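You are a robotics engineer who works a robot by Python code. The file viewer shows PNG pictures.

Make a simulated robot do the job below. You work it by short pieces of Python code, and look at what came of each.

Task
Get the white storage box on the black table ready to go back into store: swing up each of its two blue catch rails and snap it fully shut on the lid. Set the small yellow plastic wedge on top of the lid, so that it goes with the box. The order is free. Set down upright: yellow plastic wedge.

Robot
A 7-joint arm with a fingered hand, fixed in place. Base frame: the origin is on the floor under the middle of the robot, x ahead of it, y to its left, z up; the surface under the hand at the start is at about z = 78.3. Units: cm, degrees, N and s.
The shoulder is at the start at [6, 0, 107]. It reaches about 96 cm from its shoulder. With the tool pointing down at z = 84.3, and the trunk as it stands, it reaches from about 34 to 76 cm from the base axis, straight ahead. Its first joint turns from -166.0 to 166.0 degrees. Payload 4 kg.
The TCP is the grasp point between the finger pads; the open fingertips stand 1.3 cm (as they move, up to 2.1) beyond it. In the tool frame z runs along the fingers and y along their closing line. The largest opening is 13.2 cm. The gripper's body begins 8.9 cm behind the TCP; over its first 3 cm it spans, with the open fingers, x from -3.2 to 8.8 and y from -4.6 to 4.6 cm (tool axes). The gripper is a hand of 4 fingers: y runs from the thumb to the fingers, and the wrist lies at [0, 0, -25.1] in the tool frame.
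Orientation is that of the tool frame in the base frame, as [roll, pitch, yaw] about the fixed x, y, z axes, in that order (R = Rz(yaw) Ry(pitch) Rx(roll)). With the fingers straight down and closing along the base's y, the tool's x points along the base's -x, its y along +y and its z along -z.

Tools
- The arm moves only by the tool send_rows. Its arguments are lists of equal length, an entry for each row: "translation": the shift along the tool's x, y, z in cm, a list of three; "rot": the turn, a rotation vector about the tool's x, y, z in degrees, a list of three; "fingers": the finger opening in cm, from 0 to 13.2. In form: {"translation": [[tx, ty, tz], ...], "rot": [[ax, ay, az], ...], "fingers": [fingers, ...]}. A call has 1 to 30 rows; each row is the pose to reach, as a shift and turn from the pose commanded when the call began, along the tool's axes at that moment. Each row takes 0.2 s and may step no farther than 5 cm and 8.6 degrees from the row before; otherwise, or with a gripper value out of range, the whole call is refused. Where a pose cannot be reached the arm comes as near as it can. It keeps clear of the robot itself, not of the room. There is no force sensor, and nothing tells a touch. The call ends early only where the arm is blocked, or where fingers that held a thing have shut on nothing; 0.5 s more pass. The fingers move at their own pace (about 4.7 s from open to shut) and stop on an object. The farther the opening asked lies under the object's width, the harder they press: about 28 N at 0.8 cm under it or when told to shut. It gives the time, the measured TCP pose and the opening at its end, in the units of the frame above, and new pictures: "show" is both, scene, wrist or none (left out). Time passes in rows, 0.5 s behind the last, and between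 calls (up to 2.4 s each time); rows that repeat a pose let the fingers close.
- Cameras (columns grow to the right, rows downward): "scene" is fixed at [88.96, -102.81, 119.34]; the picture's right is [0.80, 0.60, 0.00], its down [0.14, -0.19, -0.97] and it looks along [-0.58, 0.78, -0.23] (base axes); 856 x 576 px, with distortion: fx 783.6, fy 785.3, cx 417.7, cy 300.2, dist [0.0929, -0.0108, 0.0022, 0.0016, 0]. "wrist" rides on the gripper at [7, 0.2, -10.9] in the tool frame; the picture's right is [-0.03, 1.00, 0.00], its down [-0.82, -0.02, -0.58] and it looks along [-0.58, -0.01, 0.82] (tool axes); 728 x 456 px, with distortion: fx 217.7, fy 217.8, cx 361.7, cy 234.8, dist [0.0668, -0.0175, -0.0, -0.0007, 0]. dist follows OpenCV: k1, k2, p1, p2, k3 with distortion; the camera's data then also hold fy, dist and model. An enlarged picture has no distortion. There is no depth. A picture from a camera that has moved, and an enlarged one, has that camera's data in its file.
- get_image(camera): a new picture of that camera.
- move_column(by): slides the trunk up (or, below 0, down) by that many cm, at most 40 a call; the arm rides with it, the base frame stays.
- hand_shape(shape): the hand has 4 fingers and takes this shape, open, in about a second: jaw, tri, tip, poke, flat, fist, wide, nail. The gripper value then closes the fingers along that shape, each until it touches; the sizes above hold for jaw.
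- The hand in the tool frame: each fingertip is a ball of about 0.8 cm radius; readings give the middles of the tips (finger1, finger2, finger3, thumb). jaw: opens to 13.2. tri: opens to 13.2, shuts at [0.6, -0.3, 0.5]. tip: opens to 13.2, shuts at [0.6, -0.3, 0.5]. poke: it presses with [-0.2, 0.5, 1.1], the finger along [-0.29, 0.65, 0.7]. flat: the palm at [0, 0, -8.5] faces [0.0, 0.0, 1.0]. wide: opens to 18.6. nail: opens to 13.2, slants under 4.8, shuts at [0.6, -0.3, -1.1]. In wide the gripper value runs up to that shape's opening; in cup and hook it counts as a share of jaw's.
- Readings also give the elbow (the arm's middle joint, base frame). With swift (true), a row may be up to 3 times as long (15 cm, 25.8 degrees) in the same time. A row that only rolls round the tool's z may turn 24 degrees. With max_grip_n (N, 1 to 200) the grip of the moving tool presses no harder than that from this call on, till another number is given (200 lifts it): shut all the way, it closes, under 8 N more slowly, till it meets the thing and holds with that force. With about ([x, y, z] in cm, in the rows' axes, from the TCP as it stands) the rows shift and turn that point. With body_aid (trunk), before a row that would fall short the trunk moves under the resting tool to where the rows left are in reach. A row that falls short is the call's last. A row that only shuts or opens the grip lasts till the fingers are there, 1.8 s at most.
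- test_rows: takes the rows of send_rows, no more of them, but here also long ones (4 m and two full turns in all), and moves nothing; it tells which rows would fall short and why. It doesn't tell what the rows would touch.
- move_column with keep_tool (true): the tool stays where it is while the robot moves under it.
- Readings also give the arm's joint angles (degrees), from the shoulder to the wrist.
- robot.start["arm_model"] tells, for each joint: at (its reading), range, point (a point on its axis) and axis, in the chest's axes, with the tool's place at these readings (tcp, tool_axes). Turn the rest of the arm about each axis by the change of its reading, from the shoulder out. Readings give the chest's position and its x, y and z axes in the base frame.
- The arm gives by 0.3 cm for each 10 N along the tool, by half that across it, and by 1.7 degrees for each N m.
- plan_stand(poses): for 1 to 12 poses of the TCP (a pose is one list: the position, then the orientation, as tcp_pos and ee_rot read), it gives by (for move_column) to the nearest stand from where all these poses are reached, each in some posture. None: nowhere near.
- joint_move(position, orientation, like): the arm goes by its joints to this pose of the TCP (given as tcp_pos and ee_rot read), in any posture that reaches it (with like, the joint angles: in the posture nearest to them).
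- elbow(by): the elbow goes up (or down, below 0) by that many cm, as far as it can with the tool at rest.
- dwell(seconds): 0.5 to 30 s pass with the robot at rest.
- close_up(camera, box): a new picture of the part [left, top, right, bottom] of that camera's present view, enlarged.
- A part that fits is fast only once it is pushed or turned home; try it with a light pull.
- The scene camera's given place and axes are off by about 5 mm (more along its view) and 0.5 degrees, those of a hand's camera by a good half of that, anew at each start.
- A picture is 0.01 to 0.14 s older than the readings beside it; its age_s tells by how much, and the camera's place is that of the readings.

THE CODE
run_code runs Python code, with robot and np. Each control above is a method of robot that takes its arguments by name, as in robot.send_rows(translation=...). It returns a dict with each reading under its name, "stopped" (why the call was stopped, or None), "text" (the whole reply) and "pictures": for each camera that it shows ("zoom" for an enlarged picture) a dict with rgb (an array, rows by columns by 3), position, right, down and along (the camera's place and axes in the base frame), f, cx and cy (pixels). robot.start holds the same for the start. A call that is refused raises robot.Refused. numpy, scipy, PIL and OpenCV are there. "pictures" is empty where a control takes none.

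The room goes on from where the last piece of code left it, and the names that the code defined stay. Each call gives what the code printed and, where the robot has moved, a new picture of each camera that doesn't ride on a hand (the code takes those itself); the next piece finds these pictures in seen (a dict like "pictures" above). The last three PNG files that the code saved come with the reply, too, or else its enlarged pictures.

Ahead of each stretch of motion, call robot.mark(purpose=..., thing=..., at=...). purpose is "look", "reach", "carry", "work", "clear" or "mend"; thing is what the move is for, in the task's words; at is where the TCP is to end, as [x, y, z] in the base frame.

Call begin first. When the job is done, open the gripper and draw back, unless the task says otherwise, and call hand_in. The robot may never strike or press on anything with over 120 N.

Request:
begin()

```text
The code runs in /workdir/runs/start0.
time_s: 0.0
tcp_pos: [24.3, -47.12, 108.9]
ee_rot: [-180.0, 0.0, -180.0]
finger_gap: 13.19
shape: jaw
fingertips: [[1.82, 7.41, 0.47], [-1.79, 7.34, 0.49], [-1.79, -7.47, 0.46], [1.86, -7.44, 0.52]]
joint angles: [83.4, 23.8, 20.5, 83.4, -8.4, 74.3, -152.2]
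elbow: [9.37, -17.54, 139.64]
trunk travel left (down, up): [-51.5, 7.5]
chest position: [0.03, -0.04, 107.07]
chest axes: [[1.0, 0.0001, -0.0001], [-0.0001, 1.0, 0.0], [0.0001, 0.0, 1.0]]
at 0 s; pictures: scene
```

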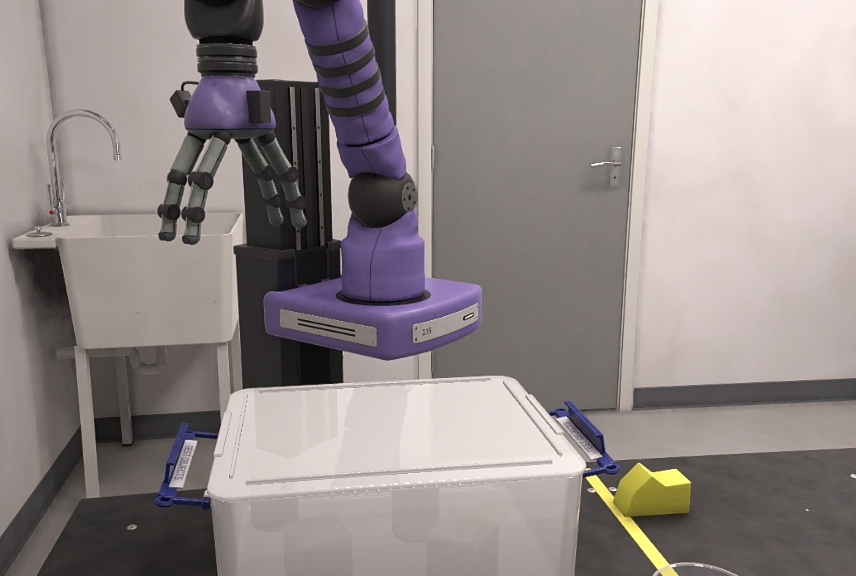

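```python
from PIL import Image
import json
print({k:v for k,v in robot.start.items() if k not in('pictures',)})
def save(p,n): Image.fromarray(np.asarray(p['rgb']).astype(np.uint8)).save(n)
S0=robot.get_image(camera='scene')['pictures']['scene']
W0=robot.get_image(camera='wrist')['pictures']['wrist']
print({k:v for k,v in W0.items() if k!='rgb'})
print({k:v for k,v in S0.items() if k!='rgb'})
save(W0,'w0.png')
zl=robot.close_up(camera='scene',box=[130,400,290,530])['pictures']['zoom']; save(zl,'zl.png')
zr=robot.close_up(camera='scene',box=[510,380,710,530])['pictures']['zoom']; save(zr,'zr.png')
print({k:v for k,v in zr.items() if k!='rgb'})
```

```text
{'stopped': None, 'text': 'time_s: 0.0\ntcp_pos: [24.3, -47.12, 108.9]\nee_rot: [-180.0, 0.0, -180.0]\nfinger_gap: 13.19\nshape: jaw\nfingertips: [[1.82, 7.41, 0.47], [-1.79, 7.34, 0.49], [-1.79, -7.47, 0.46], [1.86, -7.44, 0.52]]\njoint angles: [83.4, 23.8, 20.5, 83.4, -8.4, 74.3, -152.2]\nelbow: [9.37, -17.54, 139.64]\ntrunk travel left (down, up): [-51.5, 7.5]\nchest position: [0.03, -0.04, 107.07]\nchest axes: [[1.0, 0.0001, -0.0001], [-0.0001, 1.0, 0.0], [0.0001, 0.0, 1.0]]', 'time_s': 0.0, 'tcp_pos': [24.3, -47.12, 108.9], 'ee_rot': [-180.0, 0.0, -180.0], 'finger_gap': 13.19, 'shape': 'jaw', 'fingertips': [[1.82, 7.41, 0.47], [-1.79, 7.34, 0.49], [-1.79, -7.47, 0.46], [1.86, -7.44, 0.52]], 'joint angles': [83.4, 23.8, 20.5, 83.4, -8.4, 74.3, -152.2], 'elbow': [9.37, -17.54, 139.64], 'trunk travel left (down, up)': [-51.5, 7.5], 'chest position': [0.03, -0.04, 107.07], 'chest axes': [[1.0, 0.0001, -0.0001], [-0.0001, 1.0, 0.0], [0.0001, 0.0, 1.0]], 'arm_model': {'at': [83.41, 23.81, 20.49, 83.43, -8.43, 74.27, -152.2], 'range': [[-164.0, 164.0], [-84.0, 118.0], [-147.0, 147.0], [2.0, 147.0], [-164.0, 164.0], [-115.0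, 115.0], [-172.0, 172.0]], 'point': [[5.99, 0.0, -16.54], [5.99, 0.0, 0.02], [6.5, -4.44, 10.17], [9.37, -17.86, 32.42], [14.1, -28.01, 33.12], [24.17, -47.15, 27.04], [24.18, -47.15, 20.04]], 'axis': [[0.0001, 0.0, -1.0], [0.9934, 0.1148, 0.0001], [0.0463, -0.401, 0.9149], [0.8937, 0.4257, 0.1414], [0.4486, -0.8517, -0.271], [0.8848, 0.4659, 0.0003], [0.0003, 0.0001, -1.0]], 'slides': [False, False, False, False, False, False, False], 'tcp': [24.18, -47.15, 1.9], 'tool_axes': [[-1.0, 0.0005, -0.0003], [0.0005, 1.0, 0.0001], [0.0003, 0.0001, -1.0]]}}
{'position': array([ 17.2 , -46.98, 119.82]), 'right': array([2.390e-02, 9.997e-01, 5.000e-04]), 'down': array([ 0.8173, -0.0198,  0.5759]), 'along': array([ 0.5757, -0.0134, -0.8176]), 'f': 217.7, 'cx': 361.7, 'cy': 234.8, 'fy': 217.8, 'dist': array([ 0.0668, -0.0175, -0.    , -0.0007,  0.    ]), 'model': 'radial', 'age_s': 0.023}
{'position': array([  88.96, -102.81,  119.34]), 'right': array([0.8033, 0.5955, 0.    ]), 'down': array([ 0.1372, -0.1851, -0.9731]), 'along': array([-0.5795,  0.7817, -0.2304]), 'f': 783.6, 'cx': 417.7, 'cy': 300.2, 'fy': 785.3, 'dist': array([ 0.0929, -0.0108,  0.0022,  0.0016,  0.    ]), 'model': 'radial', 'age_s': 0.046}
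{'position': array([  88.96, -102.81,  119.34]), 'right': array([0.8033, 0.5955, 0.    ]), 'down': array([ 0.1372, -0.1851, -0.9731]), 'along': array([-0.5795,  0.7817, -0.2304]), 'f': 3032.7, 'cx': -305.5, 'cy': -302.7, 'age_s': 0.046}
at 0 s; pictures: w0.png, zl.png, zr.png
```

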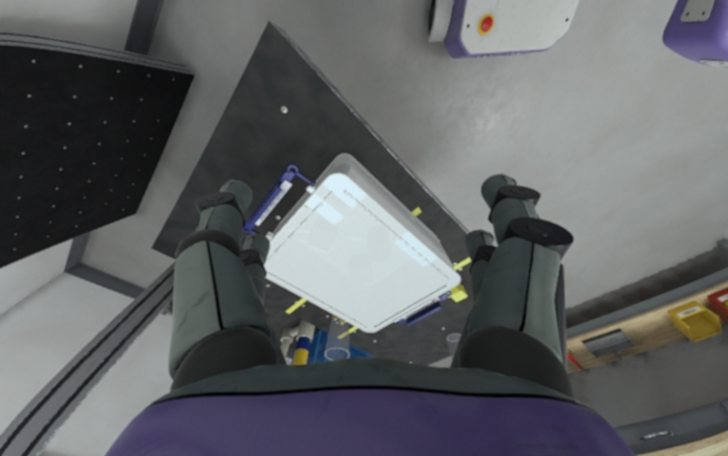

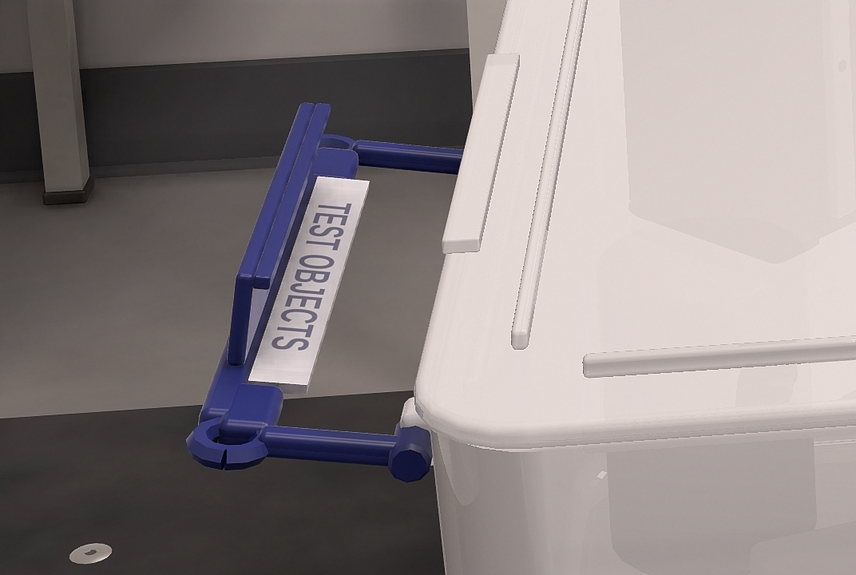

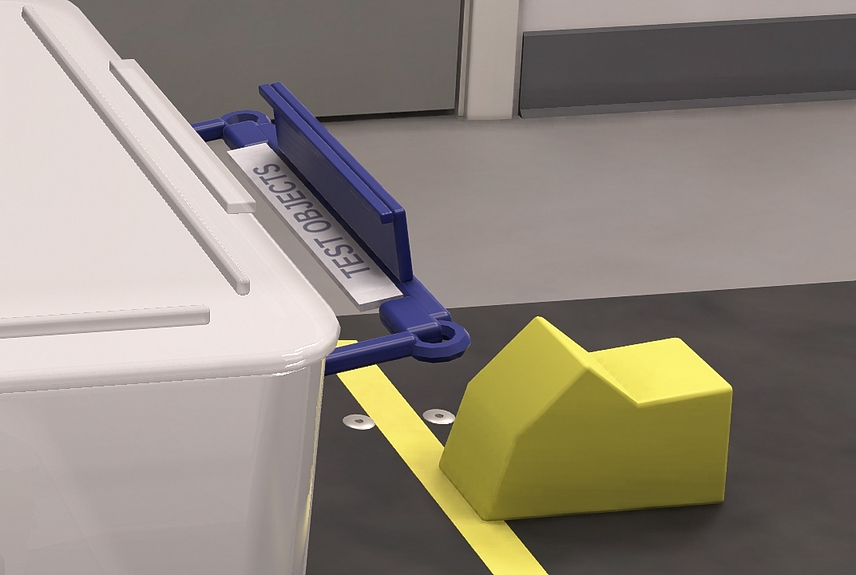

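```python
wa=robot.close_up(camera='wrist',box=[230,140,490,350])['pictures']['zoom']; save(wa,'wa.png')
wb=robot.close_up(camera='wrist',box=[235,150,365,280])['pictures']['zoom']; save(wb,'wb.png')
wc=robot.close_up(camera='wrist',box=[360,245,490,350])['pictures']['zoom']; save(wc,'wc.png')
for p in (wa,wb,wc): print({k:v for k,v in p.items() if k!='rgb'},p['rgb'].shape)
```

```text
{'position': array([ 17.2 , -46.98, 119.82]), 'right': array([2.390e-02, 9.997e-01, 5.000e-04]), 'down': array([ 0.8173, -0.0198,  0.5759]), 'along': array([ 0.5757, -0.0134, -0.8176]), 'f': 477.1, 'cx': 367.2, 'cy': 205.1, 'age_s': 0.023} (453, 728, 3)
{'position': array([ 17.2 , -46.98, 119.82]), 'right': array([2.390e-02, 9.997e-01, 5.000e-04]), 'down': array([ 0.8173, -0.0198,  0.5759]), 'along': array([ 0.5757, -0.0134, -0.8176]), 'f': 765.1, 'cx': 576.1, 'cy': 295.1, 'age_s': 0.023} (453, 728, 3)
{'position': array([ 17.2 , -46.98, 119.82]), 'right': array([2.390e-02, 9.997e-01, 5.000e-04]), 'down': array([ 0.8173, -0.0198,  0.5759]), 'along': array([ 0.5757, -0.0134, -0.8176]), 'f': 956.4, 'cx': 91.1, 'cy': -44.2, 'age_s': 0.023} (453, 728, 3)
at 0 s; pictures: wa.png, wb.png, wc.png
```

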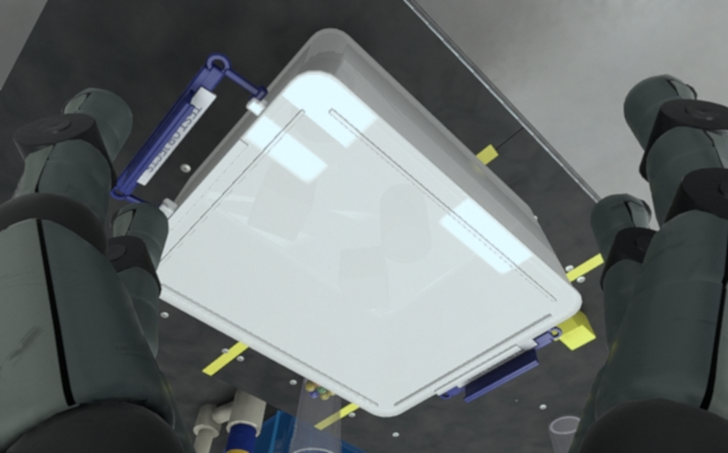

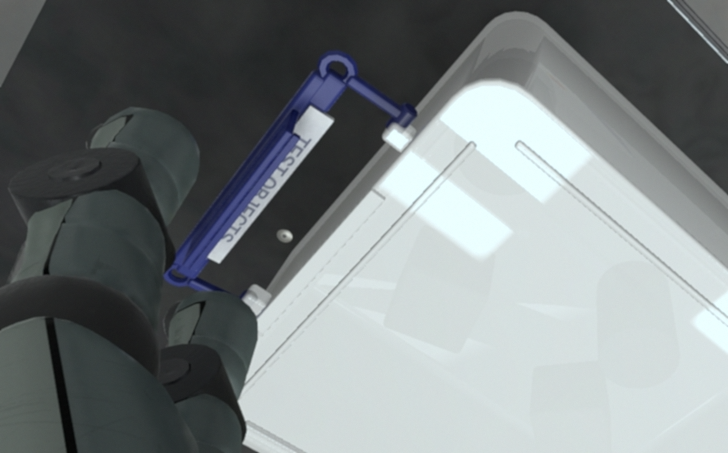

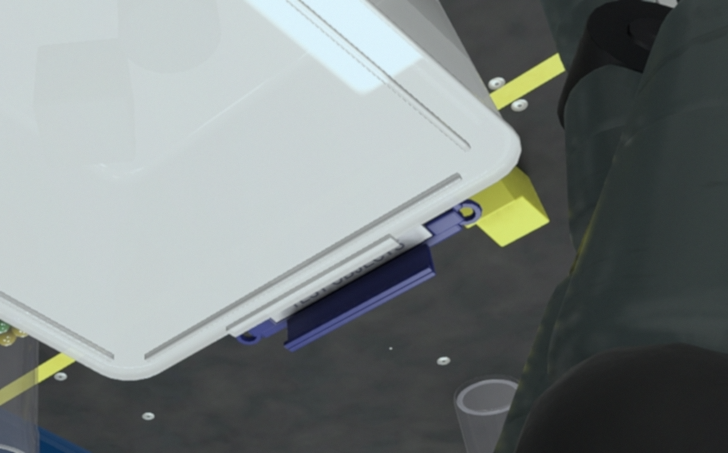

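```python
za=robot.close_up(camera='scene',box=[200,360,400,510])['pictures']['zoom']; save(za,'za.png')
zb=robot.close_up(camera='scene',box=[440,360,640,510])['pictures']['zoom']; save(zb,'zb.png')
zc=robot.close_up(camera='scene',box=[145,455,245,522])['pictures']['zoom']; save(zc,'zc.png')
for p in (za,zb,zc,zl): print({k:v for k,v in p.items() if k in('f','cx','cy')},p['rgb'].shape)
```

```text
{'f': 3032.7, 'cx': 880.6, 'cy': -228.7} (575, 856, 3)
{'f': 3031.0, 'cx': -40.6, 'cy': -228.3} (575, 856, 3)
{'f': 6783.9, 'cx': 2332.1, 'cy': -1316.8} (575, 856, 3)
{'f': 3502.7, 'cx': 1345.9, 'cy': -438.4} (575, 856, 3)
at 0 s; pictures: za.png, zb.png, zc.png
```

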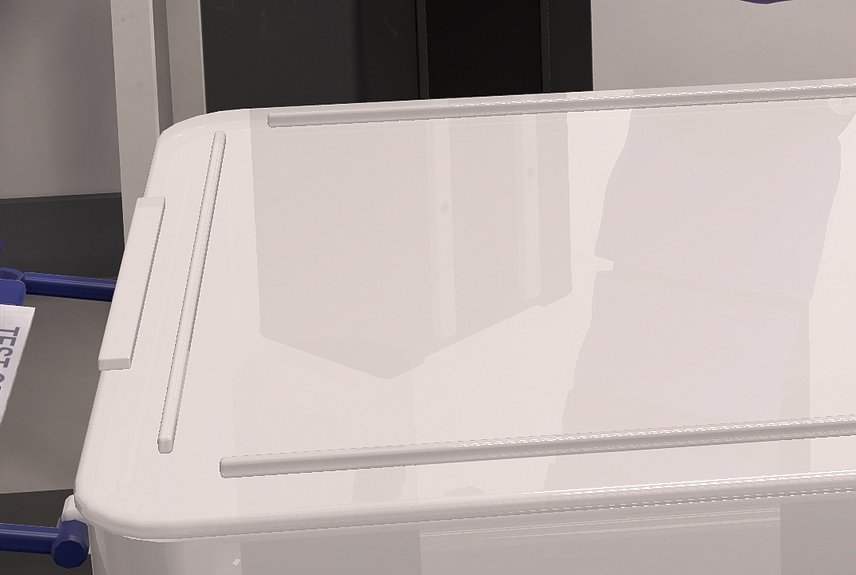

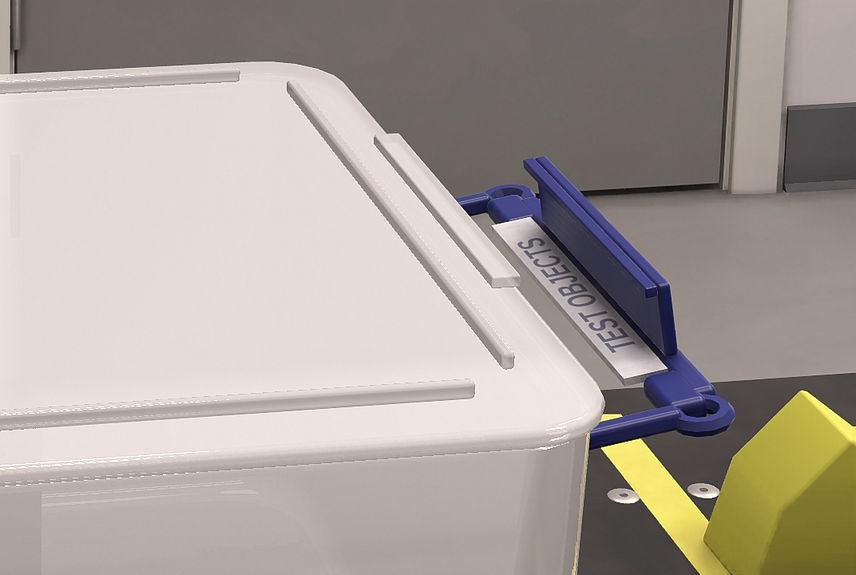

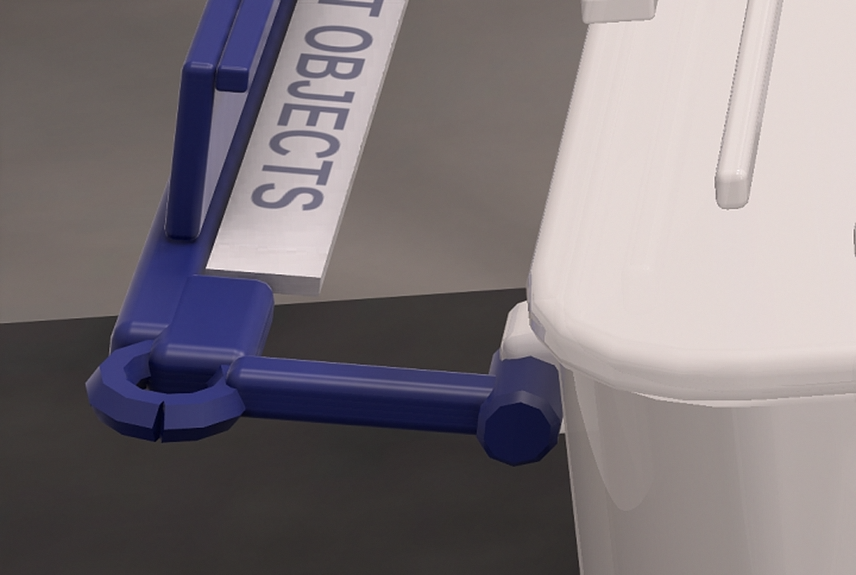

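```python
import cv2
from scipy.spatial.transform import Rotation as Rot
np.set_printoptions(precision=2,suppress=True,linewidth=150)
def ray(p,uv):
    u,v=uv
    if 'dist' in p and p.get('dist') is not None:
        K=np.array([[p['f'],0,p['cx']],[0,p.get('fy',p['f']),p['cy']],[0,0,1]])
        x,y=cv2.undistortPoints(np.array([[[u,v]]],float),K,np.array(p['dist']))[0,0]
    else: x=(u-p['cx'])/p['f']; y=(v-p['cy'])/p['f']
    d=np.array(p['along'])+x*np.array(p['right'])+y*np.array(p['down'])
    return np.array(p['position'],float),d/np.linalg.norm(d)
def tri(*obs):
    A=np.zeros((3,3));b=np.zeros(3);rs=[ray(*o) for o in obs]
    for o,d in rs:
        M=np.eye(3)-np.outer(d,d);A+=M;b+=M@o
    X=np.linalg.solve(A,b)
    return X,[round(float(np.linalg.norm(np.cross(X-o,d))),2) for o,d in rs]
def onz(p,uv,z):
    o,d=ray(p,uv);return o+d*(z-o[2])/d[2]
def proj(p,X):
    X=np.atleast_2d(X)-np.array(p['position'])
    c=np.stack([X@np.array(p['right']),X@np.array(p['down']),X@np.array(p['along'])],1)
    x=c[:,0]/c[:,2];y=c[:,1]/c[:,2]
    if p.get('dist') is not None:
        k1,k2,p1,p2,k3=p['dist'];r2=x*x+y*y;s=1+k1*r2+k2*r2*r2
        x,y=x*s+2*p1*x*y+p2*(r2+2*x*x),y*s+p1*(r2+2*y*y)+2*p2*x*y
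    return np.stack([x*p['f']+p['cx'],y*p.get('fy',p['f'])+p['cy']],1)
P={}
for n,o in dict(Lrib_far=((za,(220,133)),(wb,(473,144))),Frib_l=((za,(269,116)),(wb,(518,144))),Frib_r=((zb,(240,72)),(wc,(468,148))),Rrib_far=((zb,(291,83)),(wc,(459,178))),Rrib_near=((zb,(508,356)),(wc,(146,357))),Nrib_r=((zb,(474,383)),(wc,(113,357))),Lring_far=((zl,(338,142)),(wb,(337,68))),Lring_near=((zl,(228,435)),(wb,(178,275))),Rring_far=((zb,(508,191)),(wc,(467,211))),Rring_near=((zb,(703,407)),(wc,(248,336))),
  Rbead_far=((zb,(387,135)),(wc,(396,241))),Rbead_near=((zb,(506,278)),(wc,(230,333))),Rlip_far=((zb,(535,158)),(wc,(434,273))),Rlip_near=((zb,(657,287)),(wc,(288,349))),
  wedge_c1=((zr,(732,388)),(wc,(503,246))),wedge_c2=((zr,(679,338)),(wc,(549,221))),screw1=((zr,(358,421)),(wc,(497,83))),screw2=((zr,(438,416)),(wc,(519,105))),screw3=((zl,(90,552)),(W0,(284,109.5)))).items():
    X,e=tri(*o);P[n]=X;print(n,X,e)
```

```text
Lrib_far [ 29.52 -51.64  91.39] [0.34, 0.34]
Frib_l [ 29.53 -49.87  91.39] [0.38, 0.38]
Frib_r [ 46.88 -32.21  91.55] [0.43, 0.43]
Rrib_far [ 48.59 -32.28  91.62] [0.45, 0.45]
Rrib_near [ 61.79 -45.43  91.57] [0.33, 0.33]
Nrib_r [ 61.82 -47.1   91.55] [0.32, 0.32]
Lring_far [ 27.35 -57.23  88.64] [0.2, 0.2]
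Lring_near [ 37.27 -67.21  88.67] [0.35, 0.35]
Rring_far [ 54.15 -29.88  88.89] [0.37, 0.37]
Rring_near [ 64.11 -39.75  88.91] [0.38, 0.38]
Rbead_far [ 52.74 -34.29  91.59] [0.46, 0.46]
Rbead_near [ 59.72 -41.32  91.57] [0.4, 0.4]
Rlip_far [ 55.9  -31.84  90.95] [0.49, 0.49]
Rlip_near [ 62.15 -38.13  90.91] [0.43, 0.43]
wedge_c1 [ 66.09 -23.03  81.62] [0.5, 0.5]
wedge_c2 [ 63.81 -20.78  81.62] [0.48, 0.48]
screw1 [ 55.79 -24.45  78.07] [0.5, 0.5]
screw2 [ 57.57 -22.77  78.1 ] [0.5, 0.5]
screw3 [ 21.04 -60.16  77.73] [0.33, 0.33]
at 0 s; pictures: none, as the robot has not moved
```

```python
eu=np.array([1,1,0])/2**.5; ev=np.array([-1,1,0])/2**.5; ez=np.array([0,0,1.])
B=np.stack([eu,ev,ez],1)
for n,X in P.items(): print(n,B.T@X)
zh=robot.close_up(camera='scene',box=[130,60,340,260])['pictures']['zoom']; save(zh,'zh.png')
zw=robot.close_up(camera='scene',box=[600,450,705,525])['pictures']['zoom']; save(zw,'zw.png')
zd=robot.close_up(camera='scene',box=[535,395,640,480])['pictures']['zoom']; save(zd,'zd.png')
def Rm(r): return Rot.from_euler('xyz',r,degrees=True).as_matrix()
st=robot.start
tips=np.array(st['tcp_pos'])+np.array(st['fingertips'])@Rm(st['ee_rot']).T
print(tips,proj(zh,tips),proj(W0,tips))
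for p in (zh,zw,zd): print({k:v for k,v in p.items() if k in('f','cx','cy')},p['rgb'].shape)
```

```text
Lrib_far [-15.64 -57.39  91.39]
Frib_l [-14.38 -56.15  91.39]
Frib_r [ 10.37 -55.92  91.55]
Rrib_far [ 11.54 -57.19  91.62]
Rrib_near [ 11.57 -75.82  91.57]
Nrib_r [ 10.4  -77.02  91.55]
Lring_far [-21.13 -59.81  88.64]
Lring_near [-21.17 -73.88  88.67]
Rring_far [ 17.16 -59.42  88.89]
Rring_near [ 17.22 -73.44  88.91]
Rbead_far [ 13.04 -61.54  91.59]
Rbead_near [ 13.01 -71.45  91.57]
Rlip_far [ 17.02 -62.04  90.95]
Rlip_near [ 16.99 -70.91  90.91]
wedge_c1 [ 30.44 -63.02  81.62]
wedge_c2 [ 30.43 -59.82  81.62]
screw1 [ 22.16 -56.74  78.07]
screw2 [ 24.61 -56.81  78.1 ]
screw3 [-27.66 -57.42  77.73]
[[ 22.48 -39.71 108.43]
 [ 26.09 -39.78 108.41]
 [ 26.09 -54.59 108.44]
 [ 22.44 -54.56 108.38]] [[554.79 434.27]
 [618.78 441.65]
 [306.64 484.49]
 [240.21 477.19]] [[495.93 191.37]
 [475.78 243.31]
 [248.83 247.96]
 [228.32 196.25]]
{'f': 2273.5, 'cx': 953.0, 'cy': 690.5} (575, 856, 3)
{'f': 6061.9, 'cx': -1358.7, 'cy': -1134.6} (575, 856, 3)
{'f': 5344.9, 'cx': -718.8, 'cy': -637.9} (575, 856, 3)
at 0 s; pictures: zh.png, zw.png, zd.png
```

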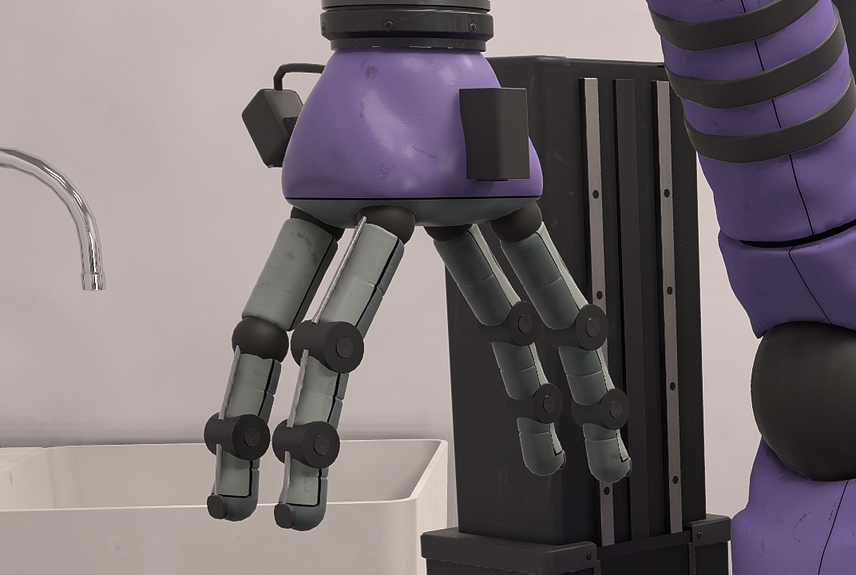

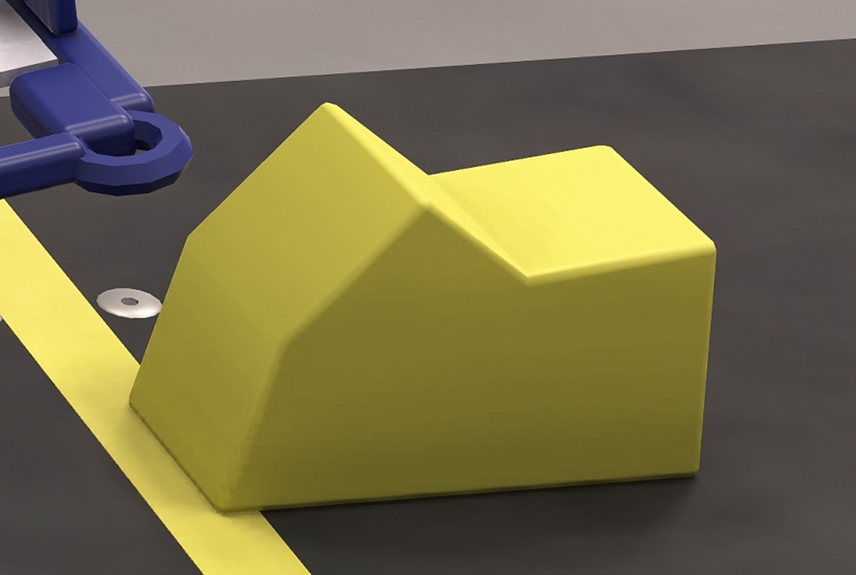

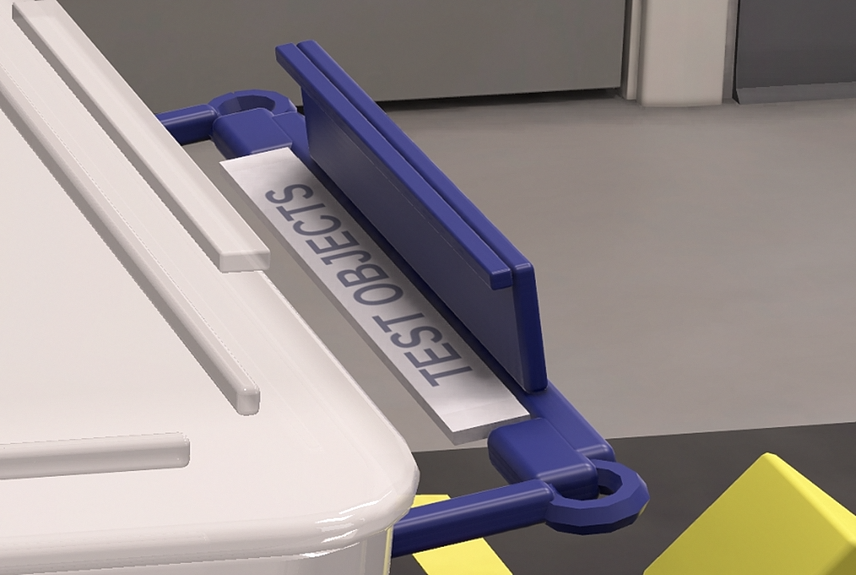

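```python
def overlay(p,pts,rad=0.8,name='o.png',col=(255,0,0),scale=1,extra=None):
    im=np.ascontiguousarray(np.asarray(p['rgb']).astype(np.uint8)).copy()
    if scale!=1: im=cv2.resize(im,None,fx=scale,fy=scale,interpolation=cv2.INTER_CUBIC)
    for X in pts:
        d=X-np.array(p['position']);L=np.linalg.norm(d);d/=L
        a=np.cross(d,[0.3,0.2,1]);a/=np.linalg.norm(a);b=np.cross(d,a)
        t=np.linspace(0,2*np.pi,40)
        uv=(proj(p,X+rad*(np.outer(np.cos(t),a)+np.outer(np.sin(t),b)))+.5)*scale-.5
        cv2.polylines(im,[np.round(uv*16).astype(np.int32)],True,col,1,cv2.LINE_AA,4)
    for L in (extra or []):
        uv=(proj(p,np.array(L))+.5)*scale-.5
        cv2.polylines(im,[np.round(uv*16).astype(np.int32)],False,(0,255,0),1,cv2.LINE_AA,4)
    Image.fromarray(im).save(name)
wl=robot.close_up(camera='wrist',box=[180,165,300,275])['pictures']['zoom']
wr=robot.close_up(camera='wrist',box=[435,165,555,275])['pictures']['zoom']
zt=robot.close_up(camera='scene',box=[145,170,320,260])['pictures']['zoom']
overlay(wl,tips,name='o1.png');overlay(wr,tips,name='o2.png');overlay(zt,tips,name='o3.png')
print(proj(wl,tips),proj(wr,tips),proj(zt,tips))
```

```text
[[1402.08  110.43]
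 [1323.3   321.99]
 [ 393.53  340.95]
 [ 313.34  130.41]] [[ 371.95  110.22]
 [ 293.02  322.15]
 [-638.38  341.15]
 [-718.72  130.23]] [[658.71 269.86]
 [768.03 282.46]
 [234.77 355.65]
 [121.28 343.19]]
at 0 s; pictures: o1.png, o2.png, o3.png
```

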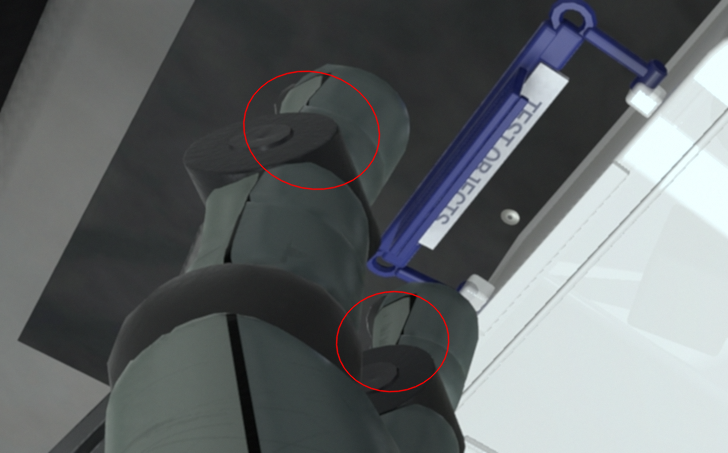

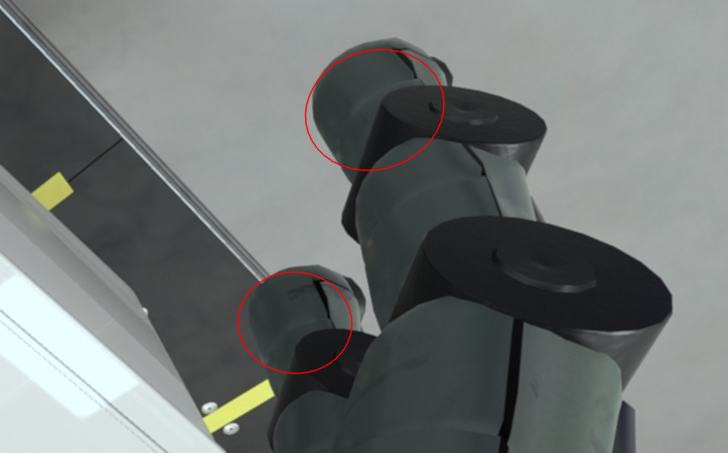

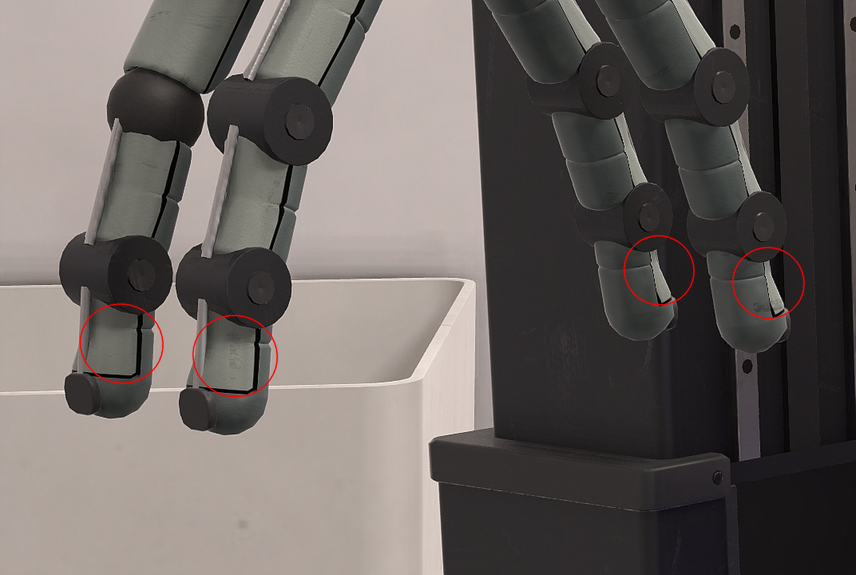

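```python
from scipy.optimize import least_squares
pairs=dict(Lrib_far=((za,(220,133)),(wb,(473,144))),Frib_l=((za,(269,116)),(wb,(518,144))),Frib_r=((zb,(240,72)),(wc,(468,148))),Rrib_far=((zb,(291,83)),(wc,(459,178))),Rrib_near=((zb,(508,356)),(wc,(146,357))),Nrib_r=((zb,(474,383)),(wc,(113,357))),Lring_far=((zl,(338,142)),(wb,(337,68))),Lring_near=((zl,(228,435)),(wb,(178,275))),Rring_far=((zb,(508,191)),(wc,(467,211))),Rring_near=((zb,(703,407)),(wc,(248,336))),
  Rbead_far=((zb,(387,135)),(wc,(396,241))),Rbead_near=((zb,(506,278)),(wc,(230,333))),Rlip_far=((zb,(535,158)),(wc,(434,273))),Rlip_near=((zb,(657,287)),(wc,(288,349))),
  wedge_c1=((zr,(732,388)),(wc,(503,246))),wedge_c2=((zr,(679,338)),(wc,(549,221))),screw1=((zr,(358,421)),(wc,(497,83))),screw2=((zr,(438,416)),(wc,(519,105))),screw3=((zl,(90,552)),(W0,(284,109.5))))
R0=Rm(st['ee_rot'])
for p in (W0,wa,wb,wc,wl,wr): p['R']=R0
def corr(p,x):
    q=dict(p)
    if 'R' in p:
        dR=Rot.from_rotvec(p['R']@x[9:12],degrees=True).as_matrix();dt=p['R']@x[6:9]
    else:
        dR=Rot.from_rotvec(x[3:6],degrees=True).as_matrix();dt=x[0:3]
    q['position']=np.array(p['position'])+dt
    for k in('right','down','along'): q[k]=dR@np.array(p[k])
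    return q
known=[(zt,(640+4,305),tips[0]),(zt,(751+4,316),tips[1]),(zt,(226-4,393),tips[2]),(zt,(110-4,377),tips[3]),
 (wl,(313.3+19.5,130.4-7),tips[3]),(wl,(393.5+20,341-9),tips[2]),(wr,(372+19.5,110.2-9),tips[0]),(wr,(293+20,322.2-7),tips[1])]
def res(x):
    r=list(x[0:3]/0.5)+list(x[3:6]/0.4)+list(x[6:9]/0.25)+list(x[9:12]/0.25)
    Q={}
    for n,o in pairs.items():
        oo=[(corr(p,x),uv) for p,uv in o];X,e=tri(*oo);Q[n]=X
        for q,uv in oo:
            c,d=ray(q,uv);r+=list(np.cross(X-c,d)/0.05)
    for p,uv,X in known:
        c,d=ray(corr(p,x),uv);r+=list(np.cross(X-c,d)/(0.1))
    zs=np.array([Q[n][2] for n in('Lrib_far','Frib_l','Frib_r','Rrib_far','Rrib_near','Nrib_r')]);r+=list((zs-zs.mean())/0.05)
    zs=np.array([Q[n][2] for n in('screw1','screw2','screw3')]);r+=list((zs-zs.mean())/0.1);r.append((zs.mean()-78.4)/0.3)
    res.Q=Q
    return np.array(r)
s=least_squares(res,np.zeros(12));CX=s.x;print(CX,s.cost);res(CX)
for n,X in res.Q.items(): print(n,X,B.T@X,tri(*[(corr(p,CX),uv) for p,uv in pairs[n]])[1])
```

```text
[ 0.06  0.1   0.24  0.28  0.18 -0.13 -0.04 -0.16 -0.1   0.41 -0.09  0.1 ] 16.601143063630808
Lrib_far [ 29.58 -51.68  92.1 ] [-15.63 -57.46  92.1 ] [0.0, 0.0]
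Frib_l [ 29.61 -49.94  92.09] [-14.38 -56.25  92.09] [0.03, 0.03]
Frib_r [ 47.03 -32.46  92.07] [ 10.3  -56.2   92.07] [0.02, 0.02]
Rrib_far [ 48.75 -32.53  92.13] [ 11.47 -57.47  92.13] [0.0, 0.0]
Rrib_near [ 61.9  -45.67  92.08] [ 11.48 -76.07  92.08] [0.03, 0.03]
Nrib_r [ 61.93 -47.34  92.06] [ 10.31 -77.27  92.06] [0.04, 0.04]
Lring_far [ 27.41 -57.21  89.4 ] [-21.07 -59.84  89.4 ] [0.1, 0.1]
Lring_near [ 37.23 -67.14  89.33] [-21.15 -73.8   89.33] [0.06, 0.06]
Rring_far [ 54.29 -30.17  89.4 ] [ 17.05 -59.73  89.4 ] [0.08, 0.08]
Rring_near [ 64.21 -40.04  89.43] [ 17.09 -73.72  89.43] [0.01, 0.01]
Rbead_far [ 52.88 -34.54  92.09] [ 12.97 -61.81  92.09] [0.03, 0.03]
Rbead_near [ 59.85 -41.57  92.07] [ 12.92 -71.71  92.07] [0.01, 0.01]
Rlip_far [ 56.05 -32.11  91.45] [ 16.93 -62.34  91.45] [0.06, 0.06]
Rlip_near [ 62.27 -38.4   91.41] [ 16.88 -71.19  91.41] [0.03, 0.03]
wedge_c1 [ 66.18 -23.43  82.18] [ 30.23 -63.37  82.18] [0.02, 0.02]
wedge_c2 [ 63.92 -21.18  82.18] [ 30.22 -60.18  82.18] [0.01, 0.01]
screw1 [ 55.9  -24.85  78.7 ] [ 21.96 -57.1   78.7 ] [0.0, 0.0]
screw2 [ 57.68 -23.17  78.72] [ 24.4  -57.17  78.72] [0.0, 0.0]
screw3 [ 21.23 -60.15  78.65] [-27.52 -57.55  78.65] [0.02, 0.02]
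at 0 s; pictures: none, as the robot has not moved
```

```python
def C(p): return corr(p,CX)
def onplane(p,uv,axis,val):
    o,d=ray(C(p),uv);o=B.T@o;d=B.T@d
    return o+d*(val-o[axis])/d[axis]
vc=-66.77
print('hub',onplane(zc,(517,427),1,-74.3),onplane(zc,(478,427),1,-74.3),onplane(zc,(517,427),1,-74.6))
print('arm',onplane(zc,(240,387),1,-73.8),onplane(zc,(480,402),1,-73.8))
print('ring outer',onplane(zc,(86,392),1,-73.8))
print('lip',[onplane(zc,uv,1,-71.2) for uv in[(168,237),(198,238),(184,66),(215,66),(218,90),(247,91),(249,68)]])
print('bar',[onplane(zc,uv,1,-73.2) for uv in[(113,335),(165,335),(160,350),(243,355)]])
print('label',[onplane(zc,uv,1,-71.8) for uv in[(206,269),(322,277),(320,294)]])
print('bead',[onplane(zl,uv,1,-71.75) for uv in[(443,240),(480,238),(443,252),(480,250)]])
print('lid edge',onplane(zc,(528,300),2,91.4),onplane(zc,(583,30),2,91.4))
print('Rlip',[onplane(zd,uv,1,-71.2) for uv in[(527,392),(547,389),(513,265),(533,263),(493,289),(512,287),(491,273)]])
print('Rbar',[onplane(zd,uv,1,-73.2) for uv in[(613,452),(585,455),(535,478),(595,470)]])
print('Rlabel',[onplane(zd,uv,1,-71.8) for uv in[(452,432),(529,415),(454,445)]])
print('Rarm',onplane(zd,(395,538),1,-73.8),onplane(zd,(548,501),1,-73.8),onplane(zd,(649,492),1,-73.8))
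print('Rbead',[onplane(zd,uv,1,-71.75) for uv in[(220,256),(269,252),(221,272),(269,268)]])
for z in (78.3,78.5):
  print('wedge base',[onplane(zw,uv,2,z) for uv in[(129,405),(222,513),(699,475)]])
print('wedge near',[onplane(zw,uv,1,-63.4) for uv in[(222,513),(283,343),(428,203),(527,281),(716,247),(699,475)]])
print('wedge far',[onplane(zw,uv,1,-60.15) for uv in[(129,405),(189,236),(328,101),(428,175),(609,145)]])
```

```text
hub [-17.94 -74.3   88.8 ] [-18.3  -74.3   88.82] [-17.9  -74.6   88.95]
arm [-20.55 -73.8   89.16] [-18.34 -73.8   88.83]
ring outer [-21.96 -73.8   89.21]
lip [array([-21.58, -71.2 ,  89.53]), array([-21.3, -71.2,  89.5]), array([-21.31, -71.2 ,  91.34]), array([-21.01, -71.2 ,  91.32]), array([-21.  , -71.2 ,  91.06]), array([-20.73, -71.2 ,  91.03]), array([-20.69, -71.2 ,  91.27])]
bar [array([-21.79, -73.2 ,  89.49]), array([-21.31, -73.2 ,  89.46]), array([-21.37, -73.2 ,  89.3 ]), array([-20.6 , -73.2 ,  89.19])]
label [array([-21.14, -71.8 ,  89.45]), array([-20.04, -71.8 ,  89.29]), array([-20.07, -71.8 ,  89.11])]
bead [array([-17.39, -71.75,  92.05]), array([-16.7 , -71.75,  92.04]), array([-17.4 , -71.75,  91.8 ]), array([-16.72, -71.75,  91.8 ])]
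lid edge [-17.41 -77.    91.4 ] [-17.5  -71.06  91.4 ]
Rlip [array([ 17.17, -71.2 ,  89.6 ]), array([ 17.46, -71.2 ,  89.63]), array([ 16.87, -71.2 ,  91.47]), array([ 17.16, -71.2 ,  91.48]), array([ 16.61, -71.2 ,  91.14]), array([ 16.88, -71.2 ,  91.15]), array([ 16.57, -71.2 ,  91.37])]
Rbar [array([ 17.58, -73.2 ,  89.6 ]), array([ 17.2 , -73.2 ,  89.58]), array([ 16.52, -73.2 ,  89.3 ]), array([ 17.35, -73.2 ,  89.36])]
Rlabel [array([ 15.89, -71.8 ,  89.37]), array([ 16.97, -71.8 ,  89.55]), array([ 15.93, -71.8 ,  89.18])]
Rarm [ 14.39 -73.8   88.88] [ 16.46 -73.8   89.25] [ 17.86 -73.8   89.29]
Rbead [array([ 12.56, -71.75,  92.09]), array([ 13.23, -71.75,  92.1 ]), array([ 12.58, -71.75,  91.86]), array([ 13.24, -71.75,  91.87])]
wedge base [array([ 23.51, -59.49,  78.3 ]), array([ 23.57, -62.71,  78.3 ]), array([ 30.65, -62.67,  78.3 ])]
wedge base [array([ 23.35, -59.85,  78.5 ]), array([ 23.4 , -63.06,  78.5 ]), array([ 30.45, -63.02,  78.5 ])]
wedge near [array([ 23.25, -63.4 ,  78.69]), array([ 23.98, -63.4 ,  81.18]), array([ 25.94, -63.4 ,  83.12]), array([ 27.47, -63.4 ,  81.85]), array([ 30.21, -63.4 ,  82.16]), array([ 30.24, -63.4 ,  78.71])]
wedge far [array([ 23.22, -60.15,  78.66]), array([ 23.97, -60.15,  81.22]), array([ 25.92, -60.15,  83.16]), array([ 27.51, -60.15,  81.91]), array([ 30.24, -60.15,  82.19])]
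at 0 s; pictures: none, as the robot has not moved
```

```python
from scipy.spatial.transform import Slerp
from scipy.interpolate import CubicSpline, PchipInterpolator
u0=-2.05; HU=15.9; HZ=88.8
cmd={'p':np.array(st['tcp_pos'],float),'R':R0.copy(),'g':13.2}
def ori(s,al,be):
    a=np.radians(al);x=np.array([0,1.,0]);z=np.array([-s*np.sin(a),0,-np.cos(a)]);y=np.cross(z,x)
    return B@Rot.from_rotvec([-be,0,0],degrees=True).as_matrix()@np.stack([x,y,z],1)
def railpose(s,out,up,al,be,v=-68.0):
    R=ori(s,al,be);tip=B@np.array([u0+s*(HU+out),v,HZ+up])
    return tip-R@np.array([-1.8,s*7.42,0.48]),R
def rows(poses,g):
    g=np.broadcast_to(g,(len(poses),))
    return dict(translation=[(cmd['R'].T@(p-cmd['p'])).tolist() for p,R in poses],rot=[Rot.from_matrix(cmd['R'].T@R).as_rotvec(degrees=True).tolist() for p,R in poses],fingers=[float(x) for x in g])
def steps(poses):
    L=[(cmd['p'],cmd['R'])]+list(poses)
    return np.array([[np.linalg.norm(b[0]-a[0]),np.degrees(Rot.from_matrix(a[1].T@b[1]).magnitude())] for a,b in zip(L,L[1:])])
def tipsof(r): return np.array(r['tcp_pos'])+np.array(r['fingertips'])@Rm(r['ee_rot']).T
def go(poses,g,**kw):
    global last
    r=robot.send_rows(**rows(poses,g),**kw);last=r
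    cmd['p'],cmd['R']=poses[-1][0].copy(),poses[-1][1].copy();cmd['g']=float(np.ravel(g)[-1])
    print(r['text']);print('stopped',r['stopped'],'| err box',B.T@(np.array(r['tcp_pos'])-cmd['p']),'rot',B.T@Rot.from_matrix(Rm(r['ee_rot'])@cmd['R'].T).as_rotvec(degrees=True))
    print('tips box',tipsof(r)@B)
    return r
def ease(n):
    t=np.arange(1,n+1)/n;return 0.5-0.5*np.cos(np.pi*t)
def bez(pts,t):
    pts=np.array(pts,float)
    while len(pts)>1: pts=pts[:-1]*(1-t)+pts[1:]*t
    return pts[0]
def slerp(Ra,Rb,t): return Ra@Rot.from_rotvec(Rot.from_matrix(Ra.T@Rb).as_rotvec()*t).as_matrix()
sh=np.array([6,0,107.07])
for k in [(6.5,1.0,42,17),(4.9,-1.4,42,17),(4.1,-1.5,42,17),(3.7,1.3,38,14),(1.1,3.55,25,6)]:
    p,R=railpose(-1,*k);print(k,p,np.linalg.norm(p-25.1*R[:,2]-sh))
pA,RA=railpose(-1,6.5,1.0,42,17)
pathA=[(bez([cmd['p'],pA+[0,0,7],pA],t),slerp(cmd['R'],RA,t)) for t in ease(13)]
print(steps(pathA).max(0))
T=np.array(st['fingertips'])
for p,R in pathA: print(((p+T@R.T)@B).ravel())
rest=[railpose(-1,*k) for k in [(4.9,-1.4,42,17),(4.1,-1.5,42,17),(3.7,1.3,38,14),(1.1,3.55,25,6)]]
print(robot.test_rows(**rows(pathA+rest,13.2))['text'])
```

```text
(6.5, 1.0, 42, 17) [ 32.15 -59.38  94.36] 68.39531098090761
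(4.9, -1.4, 42, 17) [ 33.28 -58.25  91.96] 67.32508741081956
(4.1, -1.5, 42, 17) [ 33.85 -57.69  91.86] 66.86448577456963
(3.7, 1.3, 38, 14) [ 34.62 -57.39  94.46] 66.81216756326576
(1.1, 3.55, 25, 6) [ 37.69 -55.41  95.71] 66.20474152475933
[2.77 7.03]
[-12.21 -44.42 108.26  -9.73 -47.05 108.27 -20.3  -57.42 108.17 -22.83 -54.8  108.08]
[-12.28 -45.71 107.76  -9.87 -48.4  107.85 -20.71 -58.48 107.38 -23.17 -55.79 107.21]
[-12.38 -47.66 106.98 -10.11 -50.46 107.19 -21.33 -60.06 106.12 -23.66 -57.26 105.82]
[-12.51 -50.06 105.98 -10.42 -52.98 106.34 -22.07 -61.92 104.43 -24.2  -59.   103.98]
[-12.65 -52.62 104.84 -10.8  -55.67 105.36 -22.83 -63.81 102.43 -24.71 -60.74 101.81]
[-12.8  -55.08 103.63 -11.23 -58.26 104.31 -23.5  -65.48 100.23 -25.09 -62.29  99.45]
[-12.94 -57.22 102.42 -11.7  -60.52 103.23 -24.04 -66.78  97.96 -25.29 -63.48  97.05]
[-13.07 -58.93 101.28 -12.16 -62.3  102.18 -24.38 -67.64  95.76 -25.3  -64.26  94.76]
[-13.19 -60.15 100.26 -12.59 -63.58 101.22 -24.56 -68.08  93.76 -25.16 -64.64  92.71]
[-13.29 -60.93  99.41 -12.96 -64.39 100.4  -24.6  -68.21  92.09 -24.93 -64.74  91.  ]
[-13.37 -61.37  98.77 -13.24 -64.84  99.77 -24.57 -68.15  90.83 -24.68 -64.66  89.73]
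[-13.42 -61.58  98.37 -13.41 -65.05  99.37 -24.52 -68.04  90.04 -24.5  -64.56  88.95]
[-13.44 -61.63  98.24 -13.47 -65.11  99.23 -24.5  -68.    89.78 -24.44 -64.51  88.69]
every row is in reach
fingertips at the last pose, as now bent (base frame): [[41.0, -49.1, 98.2], [43.5, -51.6, 98.6], [34.5, -61.6, 92.3], [32.0, -59.0, 92.0]]
at 0 s; pictures: scene
```

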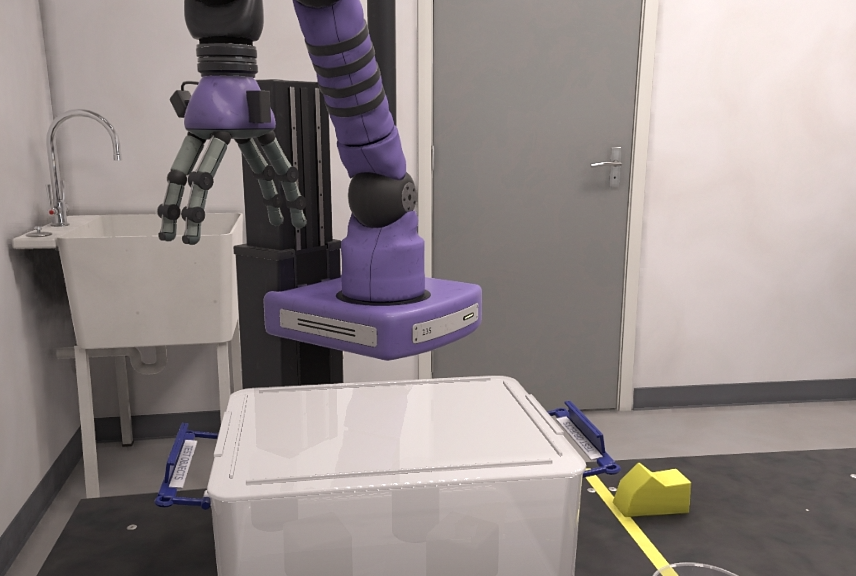

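```python
robot.mark(purpose='reach',thing='left blue catch rail',at=pA.tolist())
r=go(pathA,13.2,show='wrist');RA_read=r
W1=r['pictures']['wrist'];W1['R']=Rm(r['ee_rot']);save(W1,'w1.png')
def zoom(cam,box):
    p=robot.close_up(camera=cam,box=box)['pictures']['zoom']
    if cam=='wrist': p['R']=Rm(last['ee_rot'])
    return p
def railpt(s,th,rad,n,v):
    t=np.radians(th);return B@np.array([u0+s*(HU+rad*np.cos(t)-n*np.sin(t)),v,HZ+rad*np.sin(t)+n*np.cos(t)])
def railwire(s,th):
    f=lambda *a: railpt(s,th,*a)
    return [[f(0,0,vc-7),f(3.2,0,vc-7)],[f(0,0,vc+7),f(3.2,0,vc+7)],[f(3.9,0,vc+d) for d in np.linspace(-6.4,6.4,8)],
      [f(3.72,.25,vc-4.45),f(3.72,2.05,vc-4.45),f(3.72,2.05,vc),f(3.72,2.05,vc+4.45),f(3.72,.25,vc+4.45)]]
z1=zoom('scene',[90,410,260,540]);overlay(C(z1),tipsof(r),name='z1.png',extra=railwire(-1,8))
overlay(C(W1),tipsof(r),name='w1o.png',scale=2,extra=railwire(-1,8)+railwire(1,8))
```

```text
time_s: 3.0
tcp_pos: [32.04, -59.43, 94.31]
ee_rot: [138.1, 17.2, 135.0]
finger_gap: 13.19
shape: jaw
fingertips: [[1.82, 7.41, 0.47], [-1.79, 7.34, 0.49], [-1.79, -7.47, 0.46], [1.86, -7.44, 0.52]]
joint angles: [89.5, 68.6, 25.7, 39.6, 19.4, 86.2, -132.1]
elbow: [8.05, -35.68, 117.29]
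joints allow a turn about the tool's z of: [310.0, -50.0]
trunk travel left (down, up): [-51.5, 7.5]
chest position: [0.02, -0.04, 107.07]
chest axes: [[1.0, 0.0001, 0.0], [-0.0001, 1.0, 0.0001], [0.0, -0.0001, 1.0]]
stopped None | err box [-0.11  0.04 -0.05] rot [-0.2   0.1  -0.03]
tips box [[-13.54 -61.58  98.16]
 [-13.58 -65.05  99.17]
 [-24.62 -67.97  89.75]
 [-24.56 -64.49  88.64]]
at 3 s; pictures: scene, w1.png, z1.png, w1o.png
```

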